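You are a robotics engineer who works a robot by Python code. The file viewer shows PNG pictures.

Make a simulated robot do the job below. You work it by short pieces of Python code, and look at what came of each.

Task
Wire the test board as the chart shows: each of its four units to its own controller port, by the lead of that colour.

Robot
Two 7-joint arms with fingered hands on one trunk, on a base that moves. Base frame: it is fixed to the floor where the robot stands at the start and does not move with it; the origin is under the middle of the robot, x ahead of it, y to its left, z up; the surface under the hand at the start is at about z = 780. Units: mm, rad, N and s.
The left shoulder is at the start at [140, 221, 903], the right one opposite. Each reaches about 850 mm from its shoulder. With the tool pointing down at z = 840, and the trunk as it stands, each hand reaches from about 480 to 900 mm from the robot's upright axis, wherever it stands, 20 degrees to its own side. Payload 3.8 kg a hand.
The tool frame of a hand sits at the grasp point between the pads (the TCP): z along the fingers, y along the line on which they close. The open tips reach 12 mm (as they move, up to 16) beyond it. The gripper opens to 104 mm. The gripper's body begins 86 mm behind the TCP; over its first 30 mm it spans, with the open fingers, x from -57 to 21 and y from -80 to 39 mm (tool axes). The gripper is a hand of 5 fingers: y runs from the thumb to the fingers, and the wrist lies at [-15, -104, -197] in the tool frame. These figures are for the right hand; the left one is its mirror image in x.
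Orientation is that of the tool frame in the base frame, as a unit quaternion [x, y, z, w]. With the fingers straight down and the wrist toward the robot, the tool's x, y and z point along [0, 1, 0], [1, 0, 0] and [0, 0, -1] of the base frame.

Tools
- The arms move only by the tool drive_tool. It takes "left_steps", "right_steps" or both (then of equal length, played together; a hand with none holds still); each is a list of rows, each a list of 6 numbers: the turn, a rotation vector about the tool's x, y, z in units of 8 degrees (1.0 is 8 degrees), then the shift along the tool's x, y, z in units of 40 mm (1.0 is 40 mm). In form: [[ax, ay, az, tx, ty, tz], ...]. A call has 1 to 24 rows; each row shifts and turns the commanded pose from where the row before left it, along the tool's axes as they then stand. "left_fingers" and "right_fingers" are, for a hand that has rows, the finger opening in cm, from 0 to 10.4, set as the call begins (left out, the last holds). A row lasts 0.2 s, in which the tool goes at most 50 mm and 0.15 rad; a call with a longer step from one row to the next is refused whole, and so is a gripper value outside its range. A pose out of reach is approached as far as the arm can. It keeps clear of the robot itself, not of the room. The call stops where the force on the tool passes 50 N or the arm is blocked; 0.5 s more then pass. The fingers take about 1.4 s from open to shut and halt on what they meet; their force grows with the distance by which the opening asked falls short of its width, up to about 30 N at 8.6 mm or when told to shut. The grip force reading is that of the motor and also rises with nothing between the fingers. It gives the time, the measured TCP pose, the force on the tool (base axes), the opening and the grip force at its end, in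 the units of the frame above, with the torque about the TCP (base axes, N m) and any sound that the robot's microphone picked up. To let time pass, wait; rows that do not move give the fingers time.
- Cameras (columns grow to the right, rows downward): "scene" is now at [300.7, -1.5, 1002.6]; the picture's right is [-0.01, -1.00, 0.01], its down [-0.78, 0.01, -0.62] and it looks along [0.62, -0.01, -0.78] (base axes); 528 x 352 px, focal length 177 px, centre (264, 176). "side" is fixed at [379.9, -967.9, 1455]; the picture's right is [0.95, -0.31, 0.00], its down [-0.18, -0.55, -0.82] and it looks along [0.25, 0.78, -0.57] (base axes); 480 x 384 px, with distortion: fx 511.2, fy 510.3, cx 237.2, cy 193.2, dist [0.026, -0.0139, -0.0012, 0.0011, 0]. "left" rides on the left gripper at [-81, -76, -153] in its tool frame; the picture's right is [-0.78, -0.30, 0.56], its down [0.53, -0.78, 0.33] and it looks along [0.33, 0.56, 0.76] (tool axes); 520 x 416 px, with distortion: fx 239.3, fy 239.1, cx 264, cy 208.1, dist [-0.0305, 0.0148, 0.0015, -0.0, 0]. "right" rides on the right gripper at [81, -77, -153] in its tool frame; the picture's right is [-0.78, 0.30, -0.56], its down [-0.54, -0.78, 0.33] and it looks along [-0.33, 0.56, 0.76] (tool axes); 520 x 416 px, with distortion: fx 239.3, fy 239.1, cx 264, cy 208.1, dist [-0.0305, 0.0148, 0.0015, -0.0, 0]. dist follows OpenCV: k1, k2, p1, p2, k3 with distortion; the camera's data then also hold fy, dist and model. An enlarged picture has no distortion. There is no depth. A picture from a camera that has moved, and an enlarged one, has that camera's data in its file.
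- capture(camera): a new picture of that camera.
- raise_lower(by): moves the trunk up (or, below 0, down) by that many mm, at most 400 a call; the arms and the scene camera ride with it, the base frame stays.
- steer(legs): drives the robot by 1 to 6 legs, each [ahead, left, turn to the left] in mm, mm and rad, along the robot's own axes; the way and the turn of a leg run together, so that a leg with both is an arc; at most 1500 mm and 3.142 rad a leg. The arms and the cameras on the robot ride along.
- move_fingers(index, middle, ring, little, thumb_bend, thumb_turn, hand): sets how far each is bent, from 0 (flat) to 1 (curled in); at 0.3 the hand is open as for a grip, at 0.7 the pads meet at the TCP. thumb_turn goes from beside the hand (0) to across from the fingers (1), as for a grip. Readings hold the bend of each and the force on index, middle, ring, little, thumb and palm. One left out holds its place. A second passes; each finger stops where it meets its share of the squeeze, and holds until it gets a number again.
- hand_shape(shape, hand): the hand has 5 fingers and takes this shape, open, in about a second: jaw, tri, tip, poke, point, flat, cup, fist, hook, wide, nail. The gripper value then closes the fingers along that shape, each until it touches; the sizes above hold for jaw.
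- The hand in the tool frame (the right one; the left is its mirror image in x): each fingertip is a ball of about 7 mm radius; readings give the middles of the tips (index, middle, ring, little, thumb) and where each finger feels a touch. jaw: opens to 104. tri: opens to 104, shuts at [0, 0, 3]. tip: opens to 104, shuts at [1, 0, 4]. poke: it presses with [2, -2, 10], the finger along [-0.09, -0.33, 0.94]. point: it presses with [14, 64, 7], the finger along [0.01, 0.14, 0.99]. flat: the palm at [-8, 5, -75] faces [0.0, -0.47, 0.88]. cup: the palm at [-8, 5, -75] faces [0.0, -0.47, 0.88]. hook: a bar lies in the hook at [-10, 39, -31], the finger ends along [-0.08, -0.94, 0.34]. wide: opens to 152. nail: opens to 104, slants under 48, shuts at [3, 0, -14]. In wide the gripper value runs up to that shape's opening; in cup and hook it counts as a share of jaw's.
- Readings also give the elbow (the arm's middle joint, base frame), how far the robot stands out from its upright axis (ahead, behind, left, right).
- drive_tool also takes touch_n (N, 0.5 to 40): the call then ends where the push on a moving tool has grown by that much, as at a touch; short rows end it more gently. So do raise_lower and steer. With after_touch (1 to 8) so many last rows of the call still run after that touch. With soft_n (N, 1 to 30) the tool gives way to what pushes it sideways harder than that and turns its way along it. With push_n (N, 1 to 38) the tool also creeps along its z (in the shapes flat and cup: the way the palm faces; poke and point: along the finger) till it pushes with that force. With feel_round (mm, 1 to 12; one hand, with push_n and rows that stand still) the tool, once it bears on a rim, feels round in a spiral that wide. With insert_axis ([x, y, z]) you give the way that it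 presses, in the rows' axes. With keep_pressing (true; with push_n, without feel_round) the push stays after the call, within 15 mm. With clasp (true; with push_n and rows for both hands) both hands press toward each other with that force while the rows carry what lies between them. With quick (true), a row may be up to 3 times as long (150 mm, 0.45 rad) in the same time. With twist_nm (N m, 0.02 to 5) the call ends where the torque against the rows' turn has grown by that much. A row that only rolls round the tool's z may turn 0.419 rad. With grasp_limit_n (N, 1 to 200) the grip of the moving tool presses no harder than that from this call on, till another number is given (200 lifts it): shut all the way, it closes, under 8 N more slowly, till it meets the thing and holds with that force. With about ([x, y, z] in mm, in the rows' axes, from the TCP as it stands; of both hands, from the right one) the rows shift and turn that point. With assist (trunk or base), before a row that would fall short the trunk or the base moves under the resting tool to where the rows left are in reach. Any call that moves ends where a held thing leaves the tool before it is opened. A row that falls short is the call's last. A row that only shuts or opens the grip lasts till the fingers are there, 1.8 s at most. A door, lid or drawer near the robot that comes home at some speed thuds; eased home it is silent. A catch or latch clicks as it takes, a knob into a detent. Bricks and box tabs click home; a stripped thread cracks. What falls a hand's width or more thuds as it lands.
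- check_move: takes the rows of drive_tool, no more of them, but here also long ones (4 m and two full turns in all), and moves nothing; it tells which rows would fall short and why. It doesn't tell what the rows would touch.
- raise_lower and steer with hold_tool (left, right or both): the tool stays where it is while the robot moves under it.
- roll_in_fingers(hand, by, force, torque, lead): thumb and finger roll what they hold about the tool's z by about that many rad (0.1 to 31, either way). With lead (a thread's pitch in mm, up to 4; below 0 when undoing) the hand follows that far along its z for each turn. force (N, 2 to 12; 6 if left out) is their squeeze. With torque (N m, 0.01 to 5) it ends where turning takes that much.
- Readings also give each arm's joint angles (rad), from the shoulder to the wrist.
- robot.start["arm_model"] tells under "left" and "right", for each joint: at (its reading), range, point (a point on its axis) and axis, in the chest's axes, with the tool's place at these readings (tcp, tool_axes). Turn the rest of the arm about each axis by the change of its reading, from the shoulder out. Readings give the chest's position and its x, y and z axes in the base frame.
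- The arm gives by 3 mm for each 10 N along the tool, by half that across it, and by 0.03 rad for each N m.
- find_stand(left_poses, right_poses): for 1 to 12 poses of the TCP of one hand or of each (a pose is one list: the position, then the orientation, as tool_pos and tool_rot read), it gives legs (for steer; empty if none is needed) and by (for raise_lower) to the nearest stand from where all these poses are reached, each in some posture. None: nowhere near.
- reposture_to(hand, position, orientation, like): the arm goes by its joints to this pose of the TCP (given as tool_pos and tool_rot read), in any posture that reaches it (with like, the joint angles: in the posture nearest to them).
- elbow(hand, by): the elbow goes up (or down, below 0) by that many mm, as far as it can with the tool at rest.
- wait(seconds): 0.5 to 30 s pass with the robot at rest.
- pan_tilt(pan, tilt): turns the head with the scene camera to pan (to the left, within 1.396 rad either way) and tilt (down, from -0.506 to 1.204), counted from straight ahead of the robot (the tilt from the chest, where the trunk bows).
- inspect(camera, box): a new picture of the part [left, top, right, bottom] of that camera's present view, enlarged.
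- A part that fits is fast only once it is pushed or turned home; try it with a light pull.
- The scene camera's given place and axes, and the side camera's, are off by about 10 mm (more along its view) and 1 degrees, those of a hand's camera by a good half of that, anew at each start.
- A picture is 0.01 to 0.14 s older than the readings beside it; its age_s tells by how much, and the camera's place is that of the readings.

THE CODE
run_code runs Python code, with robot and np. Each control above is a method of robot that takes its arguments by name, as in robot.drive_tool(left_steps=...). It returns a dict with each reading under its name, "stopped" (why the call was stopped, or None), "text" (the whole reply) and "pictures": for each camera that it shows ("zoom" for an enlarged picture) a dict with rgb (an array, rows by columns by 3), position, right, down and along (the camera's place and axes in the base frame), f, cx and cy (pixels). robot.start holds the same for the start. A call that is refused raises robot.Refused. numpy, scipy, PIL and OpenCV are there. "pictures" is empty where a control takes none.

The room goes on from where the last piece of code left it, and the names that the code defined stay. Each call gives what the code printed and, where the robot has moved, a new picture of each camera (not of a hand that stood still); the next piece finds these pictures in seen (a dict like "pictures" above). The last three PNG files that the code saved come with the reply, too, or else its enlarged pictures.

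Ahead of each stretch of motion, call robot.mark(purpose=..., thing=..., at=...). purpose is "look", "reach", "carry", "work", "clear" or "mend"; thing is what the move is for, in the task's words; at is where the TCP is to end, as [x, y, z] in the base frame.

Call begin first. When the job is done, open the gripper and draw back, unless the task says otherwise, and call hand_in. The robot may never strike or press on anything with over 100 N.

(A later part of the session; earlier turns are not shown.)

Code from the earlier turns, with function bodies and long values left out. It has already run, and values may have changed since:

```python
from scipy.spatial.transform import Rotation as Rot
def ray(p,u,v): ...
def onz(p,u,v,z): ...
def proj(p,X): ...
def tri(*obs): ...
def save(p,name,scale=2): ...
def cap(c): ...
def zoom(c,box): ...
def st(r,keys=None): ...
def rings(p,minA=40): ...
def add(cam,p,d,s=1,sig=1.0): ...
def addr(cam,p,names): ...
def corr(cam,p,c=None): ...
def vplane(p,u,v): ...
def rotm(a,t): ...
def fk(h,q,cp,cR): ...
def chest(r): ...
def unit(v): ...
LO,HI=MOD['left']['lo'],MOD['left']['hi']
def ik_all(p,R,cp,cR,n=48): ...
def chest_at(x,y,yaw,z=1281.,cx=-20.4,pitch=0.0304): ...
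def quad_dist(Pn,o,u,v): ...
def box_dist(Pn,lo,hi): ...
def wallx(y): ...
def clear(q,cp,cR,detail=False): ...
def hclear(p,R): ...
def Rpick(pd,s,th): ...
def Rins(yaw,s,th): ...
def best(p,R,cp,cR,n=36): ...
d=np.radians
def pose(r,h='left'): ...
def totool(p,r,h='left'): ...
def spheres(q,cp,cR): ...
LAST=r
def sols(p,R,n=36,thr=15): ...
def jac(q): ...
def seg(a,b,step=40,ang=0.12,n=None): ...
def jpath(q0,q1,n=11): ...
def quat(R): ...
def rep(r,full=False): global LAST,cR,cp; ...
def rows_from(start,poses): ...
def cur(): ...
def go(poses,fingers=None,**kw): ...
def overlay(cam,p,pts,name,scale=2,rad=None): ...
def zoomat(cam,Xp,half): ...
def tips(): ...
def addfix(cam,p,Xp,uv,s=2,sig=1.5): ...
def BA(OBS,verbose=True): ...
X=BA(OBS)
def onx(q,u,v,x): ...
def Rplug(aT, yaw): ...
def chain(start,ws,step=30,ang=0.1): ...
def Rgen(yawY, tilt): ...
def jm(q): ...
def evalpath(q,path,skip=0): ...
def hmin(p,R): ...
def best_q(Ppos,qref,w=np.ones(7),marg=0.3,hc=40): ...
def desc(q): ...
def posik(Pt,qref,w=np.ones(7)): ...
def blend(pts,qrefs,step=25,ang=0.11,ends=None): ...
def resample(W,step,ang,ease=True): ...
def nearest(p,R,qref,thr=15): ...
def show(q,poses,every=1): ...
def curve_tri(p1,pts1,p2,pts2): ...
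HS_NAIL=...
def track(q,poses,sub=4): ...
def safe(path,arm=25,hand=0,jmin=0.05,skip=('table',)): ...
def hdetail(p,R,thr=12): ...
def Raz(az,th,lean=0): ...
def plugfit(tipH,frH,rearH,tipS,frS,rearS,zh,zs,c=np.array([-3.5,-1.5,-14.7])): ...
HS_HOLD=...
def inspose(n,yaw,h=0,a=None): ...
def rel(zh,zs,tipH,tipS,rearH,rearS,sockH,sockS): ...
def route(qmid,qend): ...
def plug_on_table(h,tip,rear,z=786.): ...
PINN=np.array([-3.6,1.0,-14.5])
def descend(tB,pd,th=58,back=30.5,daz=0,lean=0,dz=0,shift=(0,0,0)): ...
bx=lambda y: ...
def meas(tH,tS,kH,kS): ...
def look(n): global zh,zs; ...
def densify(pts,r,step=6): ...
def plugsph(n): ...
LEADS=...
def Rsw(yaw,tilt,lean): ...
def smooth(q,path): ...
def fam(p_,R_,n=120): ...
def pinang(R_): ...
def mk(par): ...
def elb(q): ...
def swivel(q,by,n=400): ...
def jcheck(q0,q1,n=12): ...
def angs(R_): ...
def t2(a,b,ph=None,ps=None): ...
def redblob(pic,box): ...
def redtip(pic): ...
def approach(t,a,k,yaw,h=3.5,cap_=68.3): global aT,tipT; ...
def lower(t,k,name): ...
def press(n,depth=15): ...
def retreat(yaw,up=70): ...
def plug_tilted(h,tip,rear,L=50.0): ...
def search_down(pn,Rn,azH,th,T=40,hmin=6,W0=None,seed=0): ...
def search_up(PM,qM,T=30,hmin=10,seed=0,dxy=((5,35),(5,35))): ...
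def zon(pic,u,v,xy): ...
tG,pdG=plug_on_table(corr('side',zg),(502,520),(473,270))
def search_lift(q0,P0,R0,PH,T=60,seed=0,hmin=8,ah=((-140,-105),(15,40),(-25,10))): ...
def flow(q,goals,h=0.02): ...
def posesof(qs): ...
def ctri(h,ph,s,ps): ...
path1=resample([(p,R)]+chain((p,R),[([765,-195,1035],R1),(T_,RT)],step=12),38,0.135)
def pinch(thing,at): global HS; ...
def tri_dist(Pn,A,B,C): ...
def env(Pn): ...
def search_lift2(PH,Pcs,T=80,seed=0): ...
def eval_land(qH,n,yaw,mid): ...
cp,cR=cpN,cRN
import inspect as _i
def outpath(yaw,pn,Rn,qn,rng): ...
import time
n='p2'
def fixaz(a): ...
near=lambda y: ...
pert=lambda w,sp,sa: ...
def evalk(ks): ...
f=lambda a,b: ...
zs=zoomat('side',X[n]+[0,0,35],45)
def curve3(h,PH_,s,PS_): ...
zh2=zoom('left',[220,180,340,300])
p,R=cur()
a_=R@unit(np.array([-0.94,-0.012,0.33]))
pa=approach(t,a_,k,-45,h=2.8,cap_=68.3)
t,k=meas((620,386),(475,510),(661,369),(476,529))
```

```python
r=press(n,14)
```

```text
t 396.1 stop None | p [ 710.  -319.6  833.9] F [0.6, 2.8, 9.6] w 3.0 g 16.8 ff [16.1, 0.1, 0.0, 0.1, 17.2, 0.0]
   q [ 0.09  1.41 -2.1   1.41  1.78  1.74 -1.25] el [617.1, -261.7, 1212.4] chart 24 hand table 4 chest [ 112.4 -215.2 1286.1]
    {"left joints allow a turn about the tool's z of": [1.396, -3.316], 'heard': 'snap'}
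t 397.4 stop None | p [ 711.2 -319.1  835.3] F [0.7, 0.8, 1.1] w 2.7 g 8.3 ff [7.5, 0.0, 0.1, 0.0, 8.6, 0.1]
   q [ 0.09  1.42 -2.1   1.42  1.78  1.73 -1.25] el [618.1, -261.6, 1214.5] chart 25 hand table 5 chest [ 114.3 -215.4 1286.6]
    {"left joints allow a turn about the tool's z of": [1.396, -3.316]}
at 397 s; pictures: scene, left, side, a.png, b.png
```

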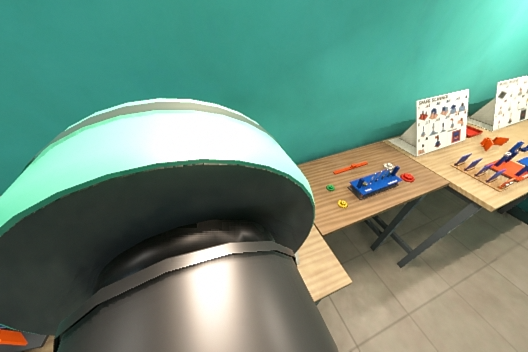

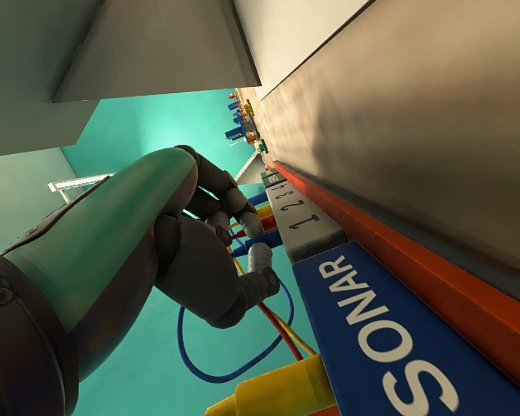

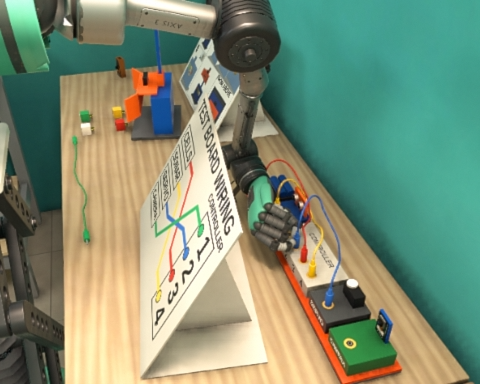

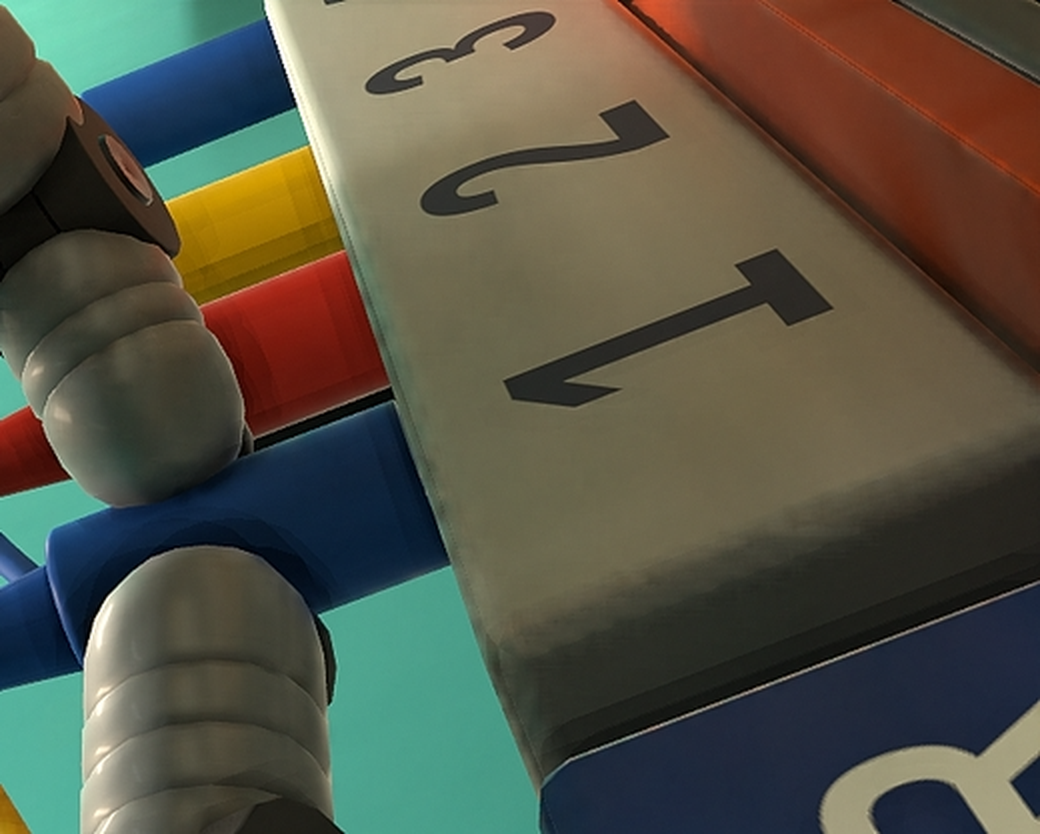

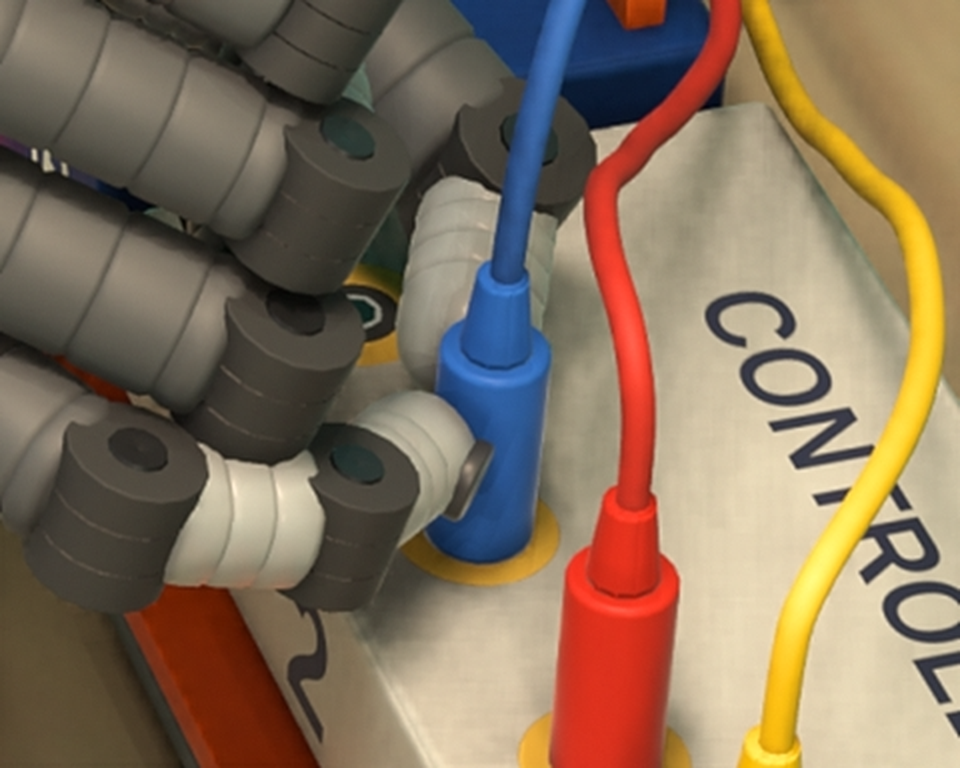

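```python
print('top',zon(corr('side',zs),504,279,X[n]),'red top',zon(corr('side',zs),632,503,X['p3']))
p,R=cur();r=go([(p+[0,0,1.5],R),(p+[0,0,3],R),(p+[0,0,3],R),(p+[0,0,3],R)]);look(n)
```

```text
top [ 707.26 -310.78  854.86] red top [ 705.01 -348.4   855.1 ]
t 398.7 stop None | p [ 709.7 -319.1  838.6] F [-1.2, 0.7, -3.7] w 2.7 g 17.0 ff [11.9, 0.1, 0.0, 0.0, 11.9, 0.0]
   q [ 0.09  1.43 -2.1   1.43  1.77  1.74 -1.25] el [616.6, -260.8, 1214.6] chart 25 hand table 8 chest [ 114.3 -215.7 1286.6]
    {"left joints allow a turn about the tool's z of": [1.396, -3.316]}
at 399 s; pictures: scene, side, a.png, b.png
```

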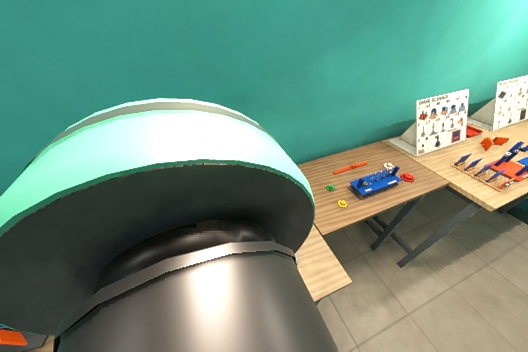

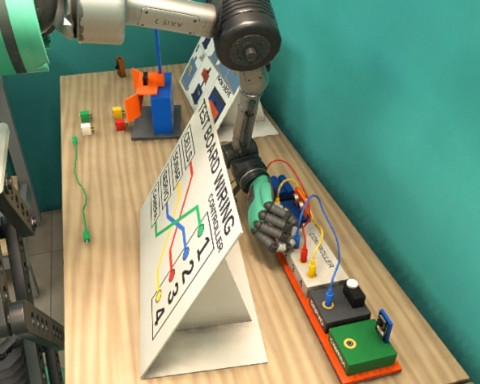

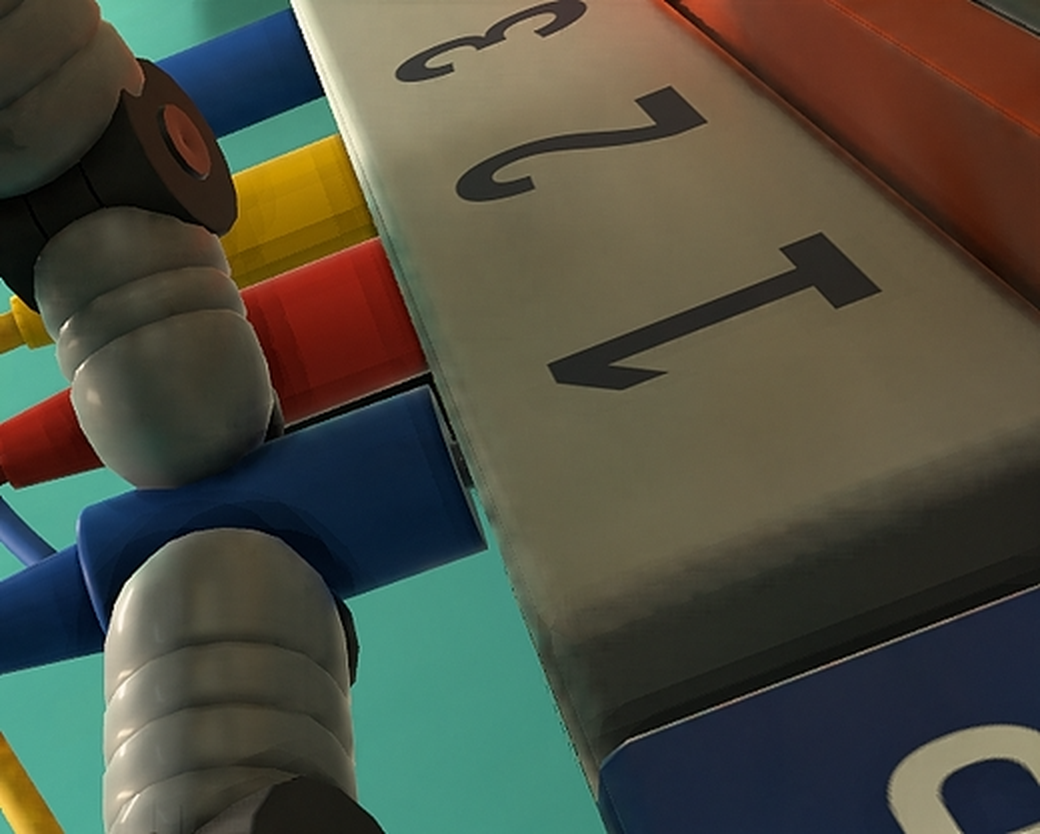

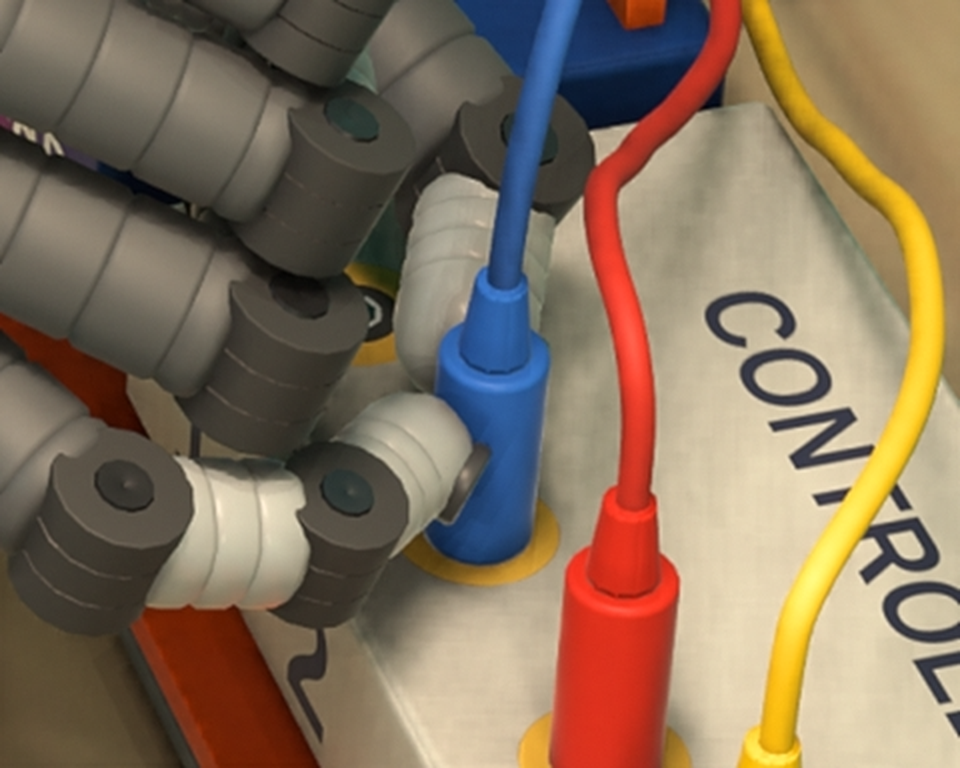

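```python
p,R=cur();r=go([(p+[0,0,-2],R),(p+[0,0,-4.5],R),(p+[0,0,-4.5],R)]);look(n)
print('top',zon(corr('side',zs),504,282,X[n]))
for nm in ('pre','path1','qT','qhov','Ph_','tG','pdG','tBl','pdBl','azBl','B1','pb','Rb'):
    v=globals().get(nm);print(nm, v if not isinstance(v,list) else ('list',len(v)))
```

```text
t 399.9 stop None | p [ 711.4 -318.4  835.3] F [-1.3, 2.4, 2.0] w 3.2 g 7.1 ff [10.0, 0.1, 0.0, 0.1, 10.4, 0.0]
   q [ 0.09  1.42 -2.1   1.42  1.78  1.74 -1.25] el [619.9, -259.6, 1216.0] chart 25 hand table 6 chest [ 113.8 -215.5 1286.6]
    {"left joints allow a turn about the tool's z of": [1.396, -3.316]}
top [ 707.29 -310.8   854.45]
pre ('list', 3)
path1 ('list', 18)
qT [-0.21  2.36 -0.88  1.76  1.33  0.67  1.9 ]
qhov [ 0.09  1.4  -0.85  1.66  0.1  -0.82  2.76]
Ph_ [ 340.66 -352.62  865.72]
tG [ 339.24 -139.59  786.  ]
pdG [-0.01 -1.    0.  ]
tBl [ 347.7 -372.8  786. ]
pdBl [-0.1 -1.   0. ]
azBl -95.49498559675105
B1 [-185.   80.]
pb [ 349.   -346.43  775.72]
Rb [[ 0.13  0.99 -0.08]
 [ 0.85 -0.15 -0.51]
 [-0.52  0.   -0.86]]
at 400 s; pictures: scene, side, a.png, b.png
```

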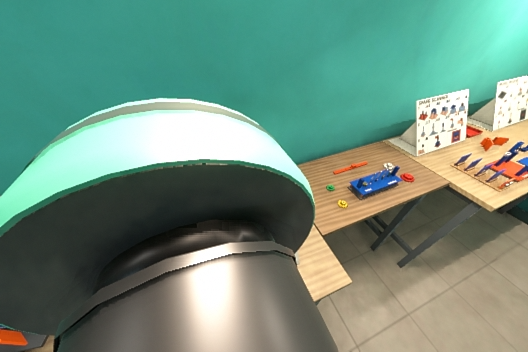

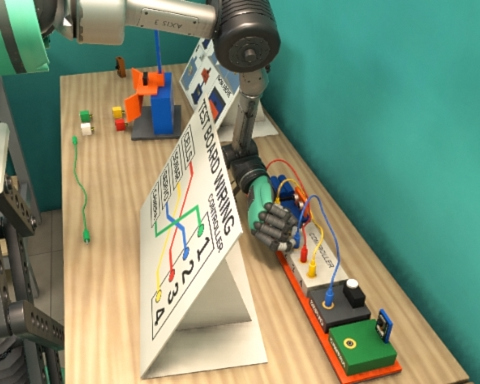

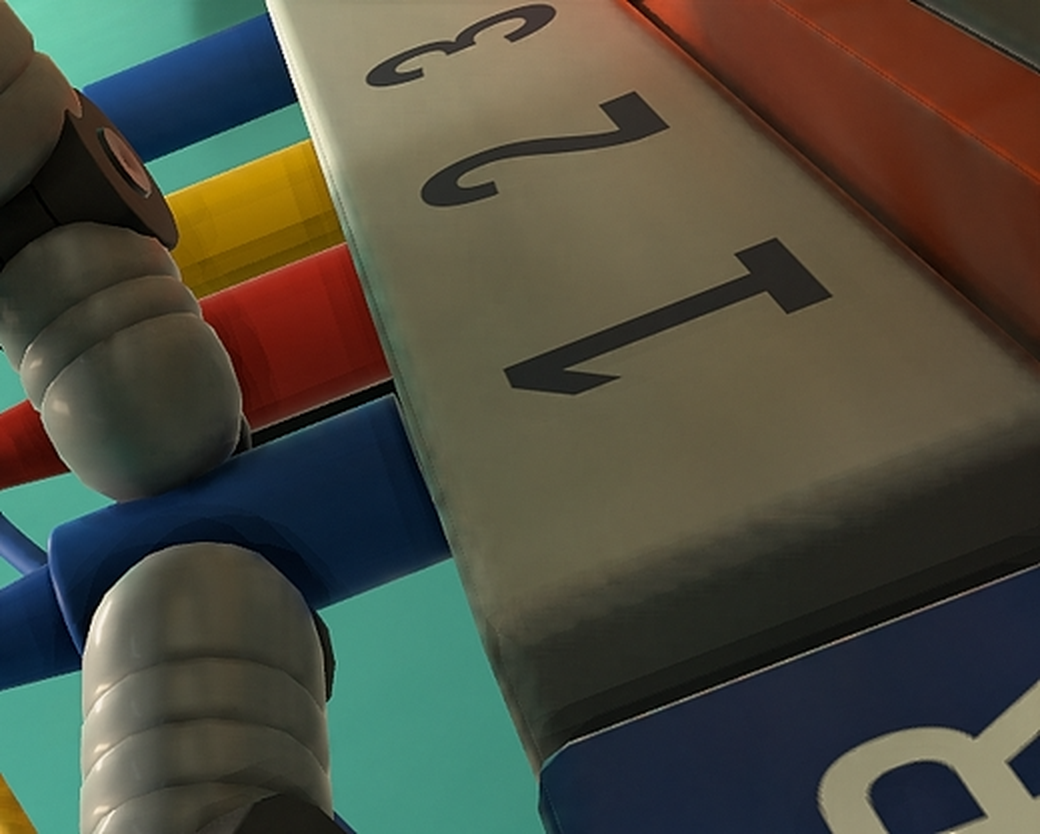

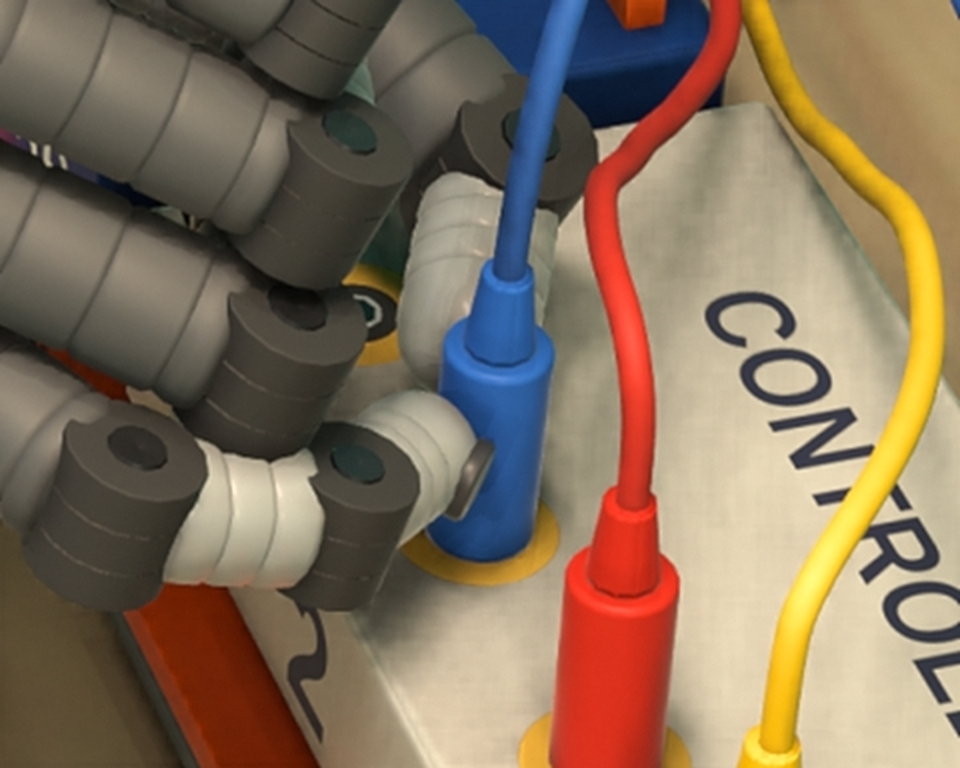

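```python
zh=zoom('left',[130,200,380,400]);zs=zoom('side',[240,170,400,310]);save(zh,'/tmp/a.png');save(zs,'/tmp/b.png')
print([(w[0].round(),angs(w[1])) for w in path1[::2]],path1[-1][0])
```

```text
[(array([ 726., -128.,  916.]), (-209, 26, -2)), (array([ 735., -144.,  944.]), (-203, 37, -9)), (array([ 745., -161.,  974.]), (-195, 49, -14)), (array([ 755., -178., 1005.]), (-185, 61, -17)), (array([ 765., -195., 1035.]), (-175, 70, -18)), (array([ 737., -241., 1050.]), (-165, 72, -17)), (array([ 709., -287., 1064.]), (-156, 66, -13)), (array([ 681., -333., 1079.]), (-149, 55, -7)), (array([ 656., -375., 1092.]), (-143, 45, 0))] [ 650. -385. 1095.]
at 400 s; pictures: a.png, b.png
```

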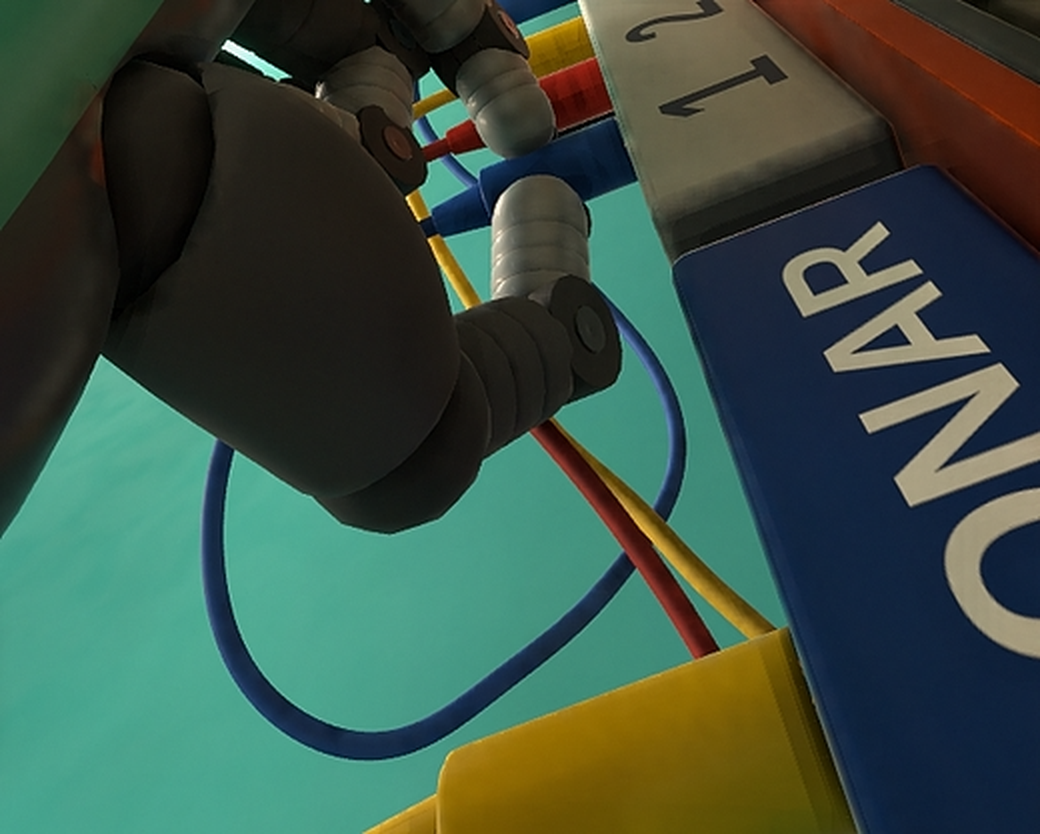

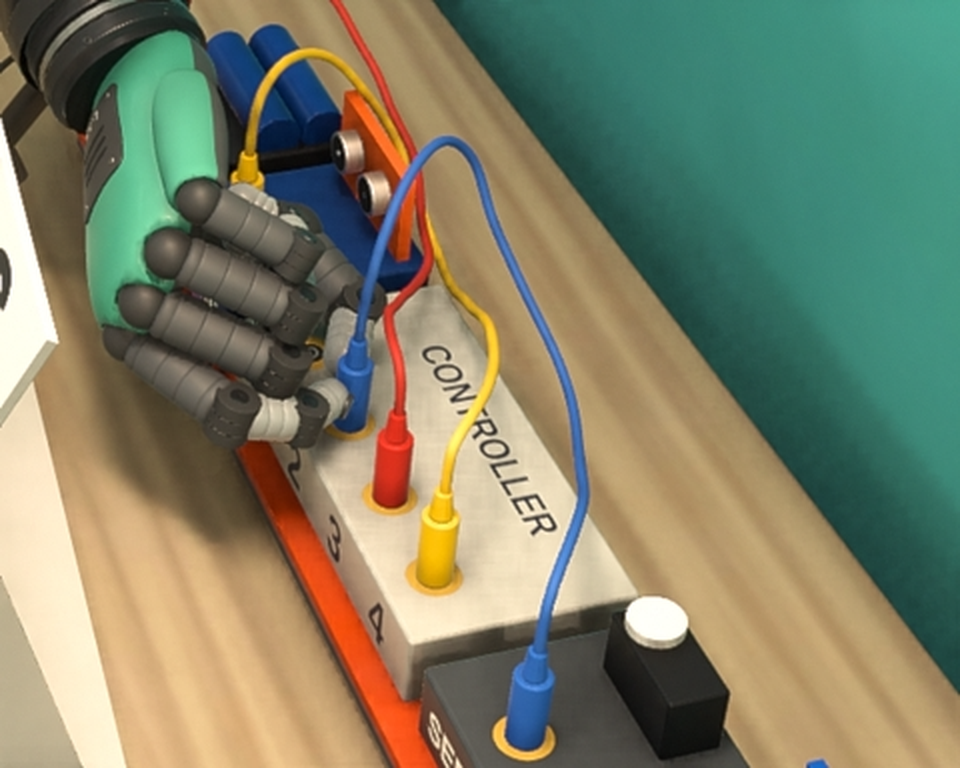

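```python
h=corr('left',zh);s=corr('side',zs)
o_=curve3(h,[(224,445),(213,530),(218,610),(255,690),(320,737),(380,745),(450,718),(540,650),(620,575),(668,500),(678,440),(660,375),(615,310),(470,180),(425,125)],s,[(358,340),(368,290),(385,230),(412,170),(445,141),(470,152),(488,200),(515,270),(552,345),(575,410),(583,490),(570,545),(548,600),(538,650)])
```

```text
(224, 445) [(array([397., 197.]), array([ 724.7, -296. ,  900.2]), np.float64(0.2)), (array([487., 198.]), array([ 740.3, -326.9,  917.7]), np.float64(0.2))]
(213, 530) [(array([412., 169.]), array([ 733.6, -287.7,  903.6]), np.float64(0.2)), (array([414., 168.]), array([ 733.9, -288. ,  904.1]), np.float64(0.2)), (array([478., 165.]), array([ 745.9, -308.4,  916.5]), np.float64(0.2))]
(218, 610) [(array([429., 149.]), array([ 742.7, -281. ,  905. ]), np.float64(0.0)), (array([462., 146.]), array([ 749.3, -290.6,  911.3]), np.float64(0.0))]
(255, 690) [(array([439., 142.]), array([ 750.9, -272. ,  899.9]), np.float64(0.0)), (array([448., 141.]), array([ 752.8, -274.3,  901.5]), np.float64(0.0))]
(320, 737) [(array([425., 154.]), array([ 751.8, -260.7,  887.4]), np.float64(0.2)), (array([426., 152.]), array([ 752.3, -261. ,  887.9]), np.float64(0.2)), (array([465., 148.]), array([ 761.6, -271.2,  894.3]), np.float64(0.2)), (array([467., 150.]), array([ 761.9, -271.7,  894.4]), np.float64(0.2))]
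(380, 745) [(array([414., 168.]), array([ 751.2, -255.1,  877.6]), np.float64(0.2)), (array([477., 164.]), array([ 766.5, -271.3,  886.8]), np.float64(0.2))]
(450, 718) [(array([400., 191.]), array([ 748.2, -252.3,  866.3]), np.float64(0.0)), (array([485., 190.]), array([ 769. , -274.2,  876.9]), np.float64(0.4)), (array([485., 192.]), array([ 769.1, -274.6,  876.7]), np.float64(0.4))]
(540, 650) [(array([387., 226.]), array([ 743.9, -252.8,  852.6]), np.float64(0.2)), (array([502., 238.]), array([ 772.1, -284.2,  863.1]), np.float64(0.2))]
(620, 575) [(array([376., 260.]), array([ 739.7, -255.1,  840.1]), np.float64(0.2)), (array([526., 293.]), array([ 775.7, -298.2,  849. ]), np.float64(0.2))]
(668, 500) [(array([368., 291.]), array([ 735.3, -259.7,  831.1]), np.float64(0.4)), (array([368., 289.]), array([ 735.5, -259.5,  831.4]), np.float64(0.4)), (array([553., 347.]), array([ 778.2, -315.6,  838.3]), np.float64(0.2))]
(678, 440) [(array([363., 310.]), array([ 731.6, -265.2,  827.5]), np.float64(0.4)), (array([364., 309.]), array([ 731.7, -264.9,  827.7]), np.float64(0.4)), (array([568., 384.]), array([ 777. , -330.1,  833.5]), np.float64(0.2)), (array([569., 386.]), array([ 777.2, -330.5,  833.3]), np.float64(0.2))]
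(660, 375) [(array([360., 326.]), array([ 726.8, -273.1,  827.3]), np.float64(0.2)), (array([576., 419.]), array([ 771.7, -346.4,  833.1]), np.float64(0.2)), (array([577., 420.]), array([ 771.8, -346.8,  832.9]), np.float64(0.2))]
(615, 310) [(array([358., 340.]), array([ 720.8, -283.8,  830.8]), np.float64(0.6)), (array([580., 448.]), array([ 762.9, -365.3,  838.6]), np.float64(0.0))]
(470, 180) [(array([583., 498.]), array([ 734.9, -413.7,  867.3]), np.float64(0.0))]
(425, 125) [(array([575., 529.]), array([ 720.4, -434.4,  877.1]), np.float64(0.2)), (array([574., 531.]), array([ 720.2, -434.7,  877. ]), np.float64(0.2))]
at 400 s; pictures: none, as the robot has not moved
```

```python
LEADS['blue']=np.r_[plugsph('SERVO'),plugsph('p2'),densify([[707,-310.5,856],[709,-308,872],[715,-303,889],[724.7,-296,900.2],[733.6,-287.7,903.6],[742.7,-281,905],[752,-273,901],[762,-271,894],[766.5,-271,887],[769,-274,877],[772,-284,863],[775.7,-298,849],[778,-316,838],[777,-330,833],[772,-346,833],[763,-365,839],[735,-414,867],[720,-434,877],[705,-452,872],[700,-457,857]],2)]
print({k_:np.round(v,1) for k_,v in LAST.items() if 'tips' in k_ and k_.startswith('left')})
HS_HOLD0,HS_NAIL0=HS_HOLD.copy(),HS_NAIL.copy()
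HS_HOLD=np.r_[HS_HOLD0,[[-3,-12,-13,7.5],[-3,-23,-16,7.5],[-3,9,-13,7.5],[-3,19,-13,7.5]]]
HS_NAIL=np.r_[HS_NAIL0,[[-3,-19,-13,7.5],[-3,-28,-16,7.5],[-3,17,-13,7.5],[-3,27,-13,7.5]]]
HS=HS_HOLD;tipT=np.array([-30.5,-2,2.]);aT=unit(np.array([-0.925,-0.01,0.38]))
def tabl(n,yaws,By,q0=[0.2,1.5,-2.1,1.5,1.75,1.6,-1.26],hd=-1.6):
    global cp,cR
    c0,R0=cp.copy(),cR.copy();cp,cR=chest_at(bx(By)-1,By,hd,z=1286)
    for yaw in yaws:
        o_=[]
        for h_ in (45,24,3.5,-14):
            p_,R_=inspose(n,yaw,h_);qq=track(posik(p_,np.array(q0)),[(p_,R_)],10)[-1]
            o_.append((int(clear(qq,cp,cR)),float(round(jm(qq),2)),{k_:v for k_,v in hclear(p_,R_).items() if v<14 and k_ not in('board','table')}))
        print(n,By,yaw,o_,qq)
    cp,cR=c0,R0
tabl('CAMERA',(-36,-40,-44,-48),-240)
for By in (-240,-120,0): tabl('p1',(-34,-38,-42,-46),By)
```

```text
{'left_fingertips': array([[ -4.7,   8.1, -12.4],
       [  8.3,  -1.5, -58.9],
       [ 24.4,  -4.1, -65.6],
       [ 37.1,  -5.1, -70.9],
       [ -2.4, -12.7, -14.8]])}
CAMERA -240 -36 [(27, 0.69, {}), (26, 0.75, {}), (29, 0.72, {}), (29, 0.7, {'blue': 11})] [ 0.53  1.53 -1.87  1.62  1.94  1.1  -1.48]
CAMERA -240 -40 [(37, 0.73, {}), (34, 0.74, {}), (38, 0.71, {'blue': 12}), (36, 0.69, {'blue': 8})] [ 0.53  1.53 -1.88  1.58  1.84  1.09 -1.42]
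CAMERA -240 -44 [(45, 0.77, {}), (43, 0.73, {}), (46, 0.7, {'blue': 10}), (43, 0.68, {'blue': 6})] [ 0.53  1.53 -1.89  1.54  1.75  1.09 -1.36]
CAMERA -240 -48 [(54, 0.76, {}), (53, 0.73, {}), (54, 0.69, {'blue': 9}), (51, 0.66, {'yellow': 9, 'blue': 6})] [ 0.53  1.53 -1.9   1.5   1.65  1.09 -1.3 ]
p1 -240 -34 [(1, 0.21, {'chart': 0}), (0, 0.2, {'chart': 11}), (5, 0.2, {'gusset': 12, 'yellow': 9}), (4, 0.2, {'gusset': 8, 'yellow': 4, 'blue': 12})] [ 0.07  1.38 -2.16  1.48  1.97  1.81 -1.22]
p1 -240 -38 [(9, 0.19, {'chart': 11}), (9, 0.19, {'yellow': 13}), (11, 0.18, {'yellow': 5}), (11, 0.19, {'yellow': 1})] [ 0.06  1.37 -2.17  1.43  1.92  1.82 -1.21]
p1 -240 -42 [(17, 0.18, {}), (17, 0.17, {'yellow': 10}), (18, 0.17, {'yellow': 2}), (17, 0.17, {'yellow': -2})] [ 0.05  1.36 -2.18  1.37  1.88  1.84 -1.2 ]
p1 -240 -46 [(26, 0.16, {}), (26, 0.16, {'yellow': 8}), (25, 0.15, {'parts': 13, 'yellow': -1}), (24, 0.16, {'parts': 13, 'yellow': -4, 'red': 11})] [ 0.04  1.34 -2.19  1.32  1.83  1.85 -1.19]
p1 -120 -34 [(-2, 0.59, {'chart': 0}), (-4, 0.57, {'chart': 11}), (1, 0.55, {'gusset': 12, 'yellow': 9}), (1, 0.54, {'gusset': 8, 'yellow': 4, 'blue': 12})] [ 0.29  1.54 -2.01  1.64  1.9   1.47 -1.36]
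p1 -120 -38 [(6, 0.58, {'chart': 11}), (4, 0.56, {'yellow': 13}), (9, 0.55, {'yellow': 5}), (8, 0.53, {'yellow': 1})] [ 0.29  1.53 -2.02  1.6   1.83  1.47 -1.33]
p1 -120 -42 [(15, 0.58, {}), (13, 0.56, {'yellow': 10}), (17, 0.54, {'yellow': 2}), (15, 0.53, {'yellow': -2})] [ 0.28  1.53 -2.04  1.55  1.76  1.48 -1.3 ]
p1 -120 -46 [(25, 0.57, {}), (22, 0.55, {'yellow': 8}), (25, 0.53, {'parts': 13, 'yellow': -1}), (22, 0.52, {'parts': 13, 'yellow': -4, 'red': 11})] [ 0.28  1.52 -2.04  1.5   1.7   1.49 -1.27]
p1 0 -34 [(-3, 0.67, {'chart': 0}), (-4, 0.73, {'chart': 11}), (0, 0.7, {'gusset': 12, 'yellow': 9}), (0, 0.69, {'gusset': 8, 'yellow': 4, 'blue': 12})] [ 0.49  1.54 -1.88  1.64  1.96  1.16 -1.48]
p1 0 -38 [(6, 0.7, {'chart': 11}), (5, 0.72, {'yellow': 13}), (8, 0.69, {'yellow': 5}), (8, 0.67, {'yellow': 1})] [ 0.49  1.54 -1.89  1.61  1.87  1.15 -1.42]
p1 0 -42 [(16, 0.74, {}), (15, 0.71, {'yellow': 10}), (18, 0.68, {'yellow': 2}), (16, 0.66, {'yellow': -2})] [ 0.49  1.54 -1.9   1.57  1.78  1.15 -1.37]
p1 0 -46 [(27, 0.74, {}), (25, 0.71, {'yellow': 8}), (27, 0.68, {'parts': 13, 'yellow': -1}), (24, 0.65, {'parts': 13, 'yellow': -4, 'red': 11})] [ 0.49  1.54 -1.91  1.53  1.69  1.15 -1.32]
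at 400 s; pictures: none, as the robot has not moved
```

```python
for By,dx in ((-240,0),(-120,0),(0,0),(80,0),(140,0)):
    c1,R1_=chest_at(bx(By)-1+dx,By,-1.6,z=1286);c0,R0=cp.copy(),cR.copy();cp,cR=c1,R1_
    for h_ in (24,-14):
        p_,R_=inspose('p1',-38,h_);qq=track(posik(p_,np.array([0.2,1.5,-2.1,1.5,1.75,1.6,-1.26])),[(p_,R_)],10)[-1]
        A,H=spheres(qq,cp,cR);D=env(A[:,:3]);v=D['chart']-A[:,3];i=np.argsort(v)[:2];print(By,h_,[(int(j),A[j].round(),round(v[j])) for j in i],'gus',round((D['gusset']-A[:,3]).min()),'el',elb(qq).round(),qq)
    cp,cR=c0,R0
```

```text
-240 24 [(9, array([ 644., -135., 1036.,   33.]), 9), (8, array([ 645., -158., 1074.,   33.]), 19)] gus 57 el [ 623. -260. 1241.] [ 0.1   1.51 -2.2   1.57  1.84  1.82 -1.24]
-240 -14 [(8, array([ 642., -159., 1036.,   33.]), 11), (7, array([ 642., -183., 1073.,   33.]), 20)] gus 45 el [ 614. -260. 1202.] [ 0.06  1.37 -2.17  1.43  1.92  1.82 -1.21]
-120 24 [(9, array([ 646., -102., 1049.,   33.]), 4), (10, array([ 643.,  -95., 1005.,   33.]), 17)] gus 69 el [ 631. -141. 1286.] [ 0.3   1.68 -2.    1.73  1.78  1.44 -1.34]
-120 -14 [(8, array([ 648., -114., 1054.,   33.]), 8), (9, array([ 645., -105., 1010.,   33.]), 18)] gus 61 el [ 628. -151. 1246.] [ 0.29  1.53 -2.02  1.6   1.83  1.47 -1.33]
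0 24 [(9, array([ 647.,  -71., 1048.,   33.]), 5), (10, array([ 644.,  -79., 1004.,   33.]), 17)] gus 80 el [ 635.  -26. 1284.] [ 0.49  1.68 -1.85  1.74  1.85  1.1  -1.45]
0 -14 [(8, array([ 649.,  -69., 1055.,   33.]), 8), (9, array([ 646.,  -76., 1011.,   33.]), 16)] gus 73 el [ 633.  -42. 1249.] [ 0.49  1.54 -1.89  1.61  1.87  1.15 -1.42]
80 24 [(9, array([ 648.,  -54., 1043.,   33.]), 14), (10, array([ 644.,  -71., 1002.,   33.]), 19)] gus 87 el [ 637.   39. 1265.] [ 0.64  1.6  -1.79  1.67  1.93  0.91 -1.53]
80 -14 [(8, array([ 649.,  -44., 1049.,   33.]), 21), (9, array([ 646.,  -59., 1007.,   33.]), 22)] gus 79 el [ 632.   20. 1234.] [ 0.63  1.47 -1.84  1.53  1.93  0.97 -1.48]
140 24 [(9, array([ 647.,  -43., 1038.,   33.]), 21), (10, array([644., -65., 999.,  33.]), 22)] gus 90 el [ 636.   78. 1245.] [ 0.75  1.51 -1.77  1.57  1.99  0.79 -1.58]
140 -14 [(9, array([ 645.,  -49., 1003.,   33.]), 28), (8, array([ 647.,  -29., 1043.,   33.]), 31)] gus 83 el [ 628.   59. 1217.] [ 0.73  1.38 -1.82  1.43  1.97  0.84 -1.52]
at 400 s; pictures: none, as the robot has not moved
```

```python
cpN,cRN=cp.copy(),cR.copy();HS=HS_NAIL
azG=np.degrees(np.arctan2(pdG[1],pdG[0]));Rg=Raz(d(azG-3),d(59),0);g=tG-pdG*30.7;g[2]=790;pg=g-Rg@PINN;print(pg,azG,hclear(pg,Rg))
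for B in ((-185,140,-1.6),(-185,140,-1.45),(-185,140,-1.3),(-240,140,-1.45),(-240,140,-1.3),(-140,140,-1.45)):
    cp,cR=chest_at(*B,z=1284)
    S_=sols(pg,Rg,n=40,thr=20);S_=sorted([(round(jm(x),2),int(c),x) for c,x in S_],key=lambda v:-v[0]);print(B,len(S_))
    seen_=[]
    for j,c,x in S_:
        if j>0.1 and all(np.abs(x-y).max()>0.6 for y in seen_): seen_.append(x);print('   ',j,c,x,elb(x).round())
cp,cR=cpN.copy(),cRN.copy()
```

```text
[ 338.35 -113.21  775.72] -90.72539911732565 {'chart': 49, 'gusset': 60, 'wall': 496, 'table': 0, 'board': 299, 'parts': 348, 'chart2': 363, 'scanner': 276, 'yellow': 323, 'red': 312, 'bat': 338, 'blue': 365}
(-185, 140, -1.6) 7
    0.18 68 [ 1.1  -0.14  2.38  1.88 -0.26  1.71 -2.29] [   8. -131. 1124.]
(-185, 140, -1.45) 6
    0.18 68 [ 1.21 -0.23  2.38  1.84 -0.35  1.82 -2.24] [  25. -115. 1153.]
(-185, 140, -1.3) 6
(-240, 140, -1.45) 10
    0.23 64 [ 1.07 -0.17  2.2   1.7  -0.35  1.76 -2.4 ] [ -13.  -96. 1119.]
    0.16 83 [ 1.16 -0.09  2.31  1.7   2.7  -1.8   0.84] [  10. -108. 1141.]
(-240, 140, -1.3) 11
    0.14 63 [ 1.16 -0.26  2.2   1.64  2.69 -1.86  0.76] [  -1.  -77. 1144.]
    0.14 63 [ 1.16 -0.26  2.2   1.64 -0.45  1.86 -2.38] [  -1.  -77. 1144.]
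(-140, 140, -1.45) 3
at 400 s; pictures: none, as the robot has not moved
```

```python
def family(q0,p_,R_,n=60):
    q0=track(posik(p_,np.array(q0,float)),[(p_,R_)],30)[-1];out=[q0]
    for sg in (1,-1):
        x=q0.copy();last=None
        for _ in range(n):
            nv=np.linalg.svd(jac(x)[2])[2][-1]
            nv=nv*(sg*np.sign(nv[2]) if last is None else np.sign(nv@last));last=nv
            x2=track(np.clip(x+0.08*nv,LO,HI),[(p_,R_)],2)[-1]
            if jm(x2)<0.005 and jm(x)<0.005 and np.linalg.norm(x2-x)<0.02: break
            x=x2;out.append(x) if sg>0 else out.insert(0,x)
    return [x for x in out if np.linalg.norm(fk('left',x,cp,cR)[0]-p_)<1]
for B in ((-185,140,-1.6),(-185,140,-1.45),(-185,140,-1.3),(-185,140,-1.1),(-240,140,-1.45),(-240,140,-1.3),(-290,140,-1.3)):
    cp,cR=chest_at(*B,z=1284);F_=[x for x in family([-0.8,0.9,0.1,1.8,-0.3,-0.7,2.6],pg,Rg) if clear(x,cp,cR)>25]
    F_.sort(key=lambda x:-jm(x));print(B,len(F_),[(round(jm(x),2),int(clear(x,cp,cR)),x) for x in F_[:1]])
cp,cR=cpN.copy(),cRN.copy()
```

```text
(-185, 140, -1.6) 29 [(np.float64(0.49), 54, array([-0.66,  0.09,  0.56,  1.88, -0.11, -0.62,  1.53]))]
(-185, 140, -1.45) 36 [(np.float64(0.6), 86, array([-0.55,  0.22,  0.4 ,  1.84, -0.15, -0.68,  1.56]))]
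(-185, 140, -1.3) 48 [(np.float64(0.74), 114, array([-0.42,  0.34,  0.2 ,  1.77, -0.17, -0.72,  1.61]))]
(-185, 140, -1.1) 49 [(np.float64(0.85), 149, array([-0.08,  0.77, -0.43,  1.66, -0.16, -0.81,  2.06]))]
(-240, 140, -1.45) 44 [(np.float64(0.67), 106, array([-0.48,  0.29,  0.49,  1.7 ,  0.03, -0.63,  1.4 ]))]
(-240, 140, -1.3) 52 [(np.float64(0.81), 132, array([-0.35,  0.42,  0.26,  1.64, -0.02, -0.67,  1.5 ]))]
(-290, 140, -1.3) 67 [(np.float64(0.89), 148, array([-0.26,  0.5 ,  0.29,  1.49,  0.13, -0.61,  1.38]))]
at 400 s; pictures: none, as the robot has not moved
```

```python
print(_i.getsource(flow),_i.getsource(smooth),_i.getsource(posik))
def lift_search(p,R,q,PH,Pcs,T=30,seed=0,show=3):
    rng=np.random.default_rng(seed);heads=[]
    for Pc,qc in Pcs:
        qc=posik(np.array(Pc,float),np.array(qc,float),np.array([1,1,1,1,30,30,30.]));qs=flow(q,[qc]);W=posesof(qs)
        d0=(p-W[0][0],Rot.from_matrix(W[0][1].T@R).as_rotvec());W=[(a+d0[0],b@Rot.from_rotvec(d0[1]).as_matrix()) for a,b in W][::3]
        if min(min(v for k_,v in hclear(*w).items() if k_!='table') for w in W)>25 and min(hclear(*w)['table'] for w in W)>15: heads.append(W)
        if show: print('  head',W[-1][0].round(),angs(W[-1][1]),qs[-1],len(heads))
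    res=[];t0=time.time()
    while heads and time.time()-t0<T:
        i=rng.integers(len(heads));W=heads[i];a0=np.array(angs(W[-1][1]),float)
        aH=np.array([rng.uniform(-152,-128),rng.uniform(18,38),rng.uniform(-18,15)]);u=rng.uniform(0.15,0.5)
        am=a0+(aH-a0)*rng.uniform(0.4,1.2)+rng.normal(0,1,3)*[6,5,8];Pm=W[-1][0]+(PH-W[-1][0])*u+[rng.uniform(-15,5),rng.uniform(-60,10),0]
        path=resample(W+chain(W[-1],[(Pm,Raz(*[d(v) for v in am])),(PH,Raz(*[d(v) for v in aH]))],step=12),22,0.09)
        m,qs=smooth(q,path)
        res.append(dict(i=i,m=round(m,2),j=round(min(jm(x) for x in qs[2:]),2),n=len(path),am=am.round(),aH=aH.round(),q=qs[-1],path=path))
    good=[x for x in res if x['j']>0.12 and x['q'][5]>0.4 and x['q'][0]<0.1 and x['q'][2]<0];good.sort(key=lambda x:x['m']+0.02*x['n']);print('  ',len(res),len(good))
    for x in good[:show]: print('  ',{k_:v for k_,v in x.items() if k_!='path'})
    return good,res
HS=HS_HOLD
for B,q0 in (((-200,140,-1.6),[-0.6,0.5,0.0,1.85,-0.1,-0.65,2.0]),((-200,140,-1.45),[-0.3,0.8,-0.3,1.8,-0.1,-0.7,2.2])):
    cp,cR=chest_at(*B,z=1284);p1_=pg+[0,0,24];F_=[x for x in family(q0,p1_,Rg) if clear(x,cp,cR)>30 and jm(x)>0.2]
    print(B);[print('    ',x,elb(x).round(),int(clear(x,cp,cR))) for x in F_[::4]]
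cp,cR=cpN.copy(),cRN.copy()
```

```text
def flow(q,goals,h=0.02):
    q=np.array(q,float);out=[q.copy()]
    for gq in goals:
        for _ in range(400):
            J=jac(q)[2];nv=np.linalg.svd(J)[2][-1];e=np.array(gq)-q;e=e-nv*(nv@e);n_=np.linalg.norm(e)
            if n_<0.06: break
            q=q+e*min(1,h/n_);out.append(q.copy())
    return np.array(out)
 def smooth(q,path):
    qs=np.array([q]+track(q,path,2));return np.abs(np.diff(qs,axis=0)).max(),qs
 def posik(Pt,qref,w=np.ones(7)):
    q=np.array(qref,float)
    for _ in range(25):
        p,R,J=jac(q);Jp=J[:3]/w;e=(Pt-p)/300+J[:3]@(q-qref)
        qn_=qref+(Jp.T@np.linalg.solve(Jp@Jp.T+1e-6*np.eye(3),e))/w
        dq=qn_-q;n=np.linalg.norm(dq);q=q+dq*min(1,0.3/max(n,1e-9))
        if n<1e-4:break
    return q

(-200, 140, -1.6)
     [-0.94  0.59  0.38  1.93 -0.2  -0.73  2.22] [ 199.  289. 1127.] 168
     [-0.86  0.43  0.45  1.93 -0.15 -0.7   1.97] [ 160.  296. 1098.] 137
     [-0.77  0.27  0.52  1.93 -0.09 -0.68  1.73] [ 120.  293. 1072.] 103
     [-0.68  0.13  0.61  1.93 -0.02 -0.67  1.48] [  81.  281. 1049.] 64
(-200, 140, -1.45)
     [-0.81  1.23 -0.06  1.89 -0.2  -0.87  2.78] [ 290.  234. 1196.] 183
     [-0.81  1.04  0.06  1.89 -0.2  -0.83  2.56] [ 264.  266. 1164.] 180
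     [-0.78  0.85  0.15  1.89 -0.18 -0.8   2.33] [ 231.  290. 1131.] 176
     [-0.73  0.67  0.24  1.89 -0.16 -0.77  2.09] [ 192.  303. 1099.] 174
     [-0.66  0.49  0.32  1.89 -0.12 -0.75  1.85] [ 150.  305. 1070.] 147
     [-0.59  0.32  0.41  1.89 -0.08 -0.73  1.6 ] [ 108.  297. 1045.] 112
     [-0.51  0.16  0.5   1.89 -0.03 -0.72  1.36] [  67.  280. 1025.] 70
at 400 s; pictures: none, as the robot has not moved
```

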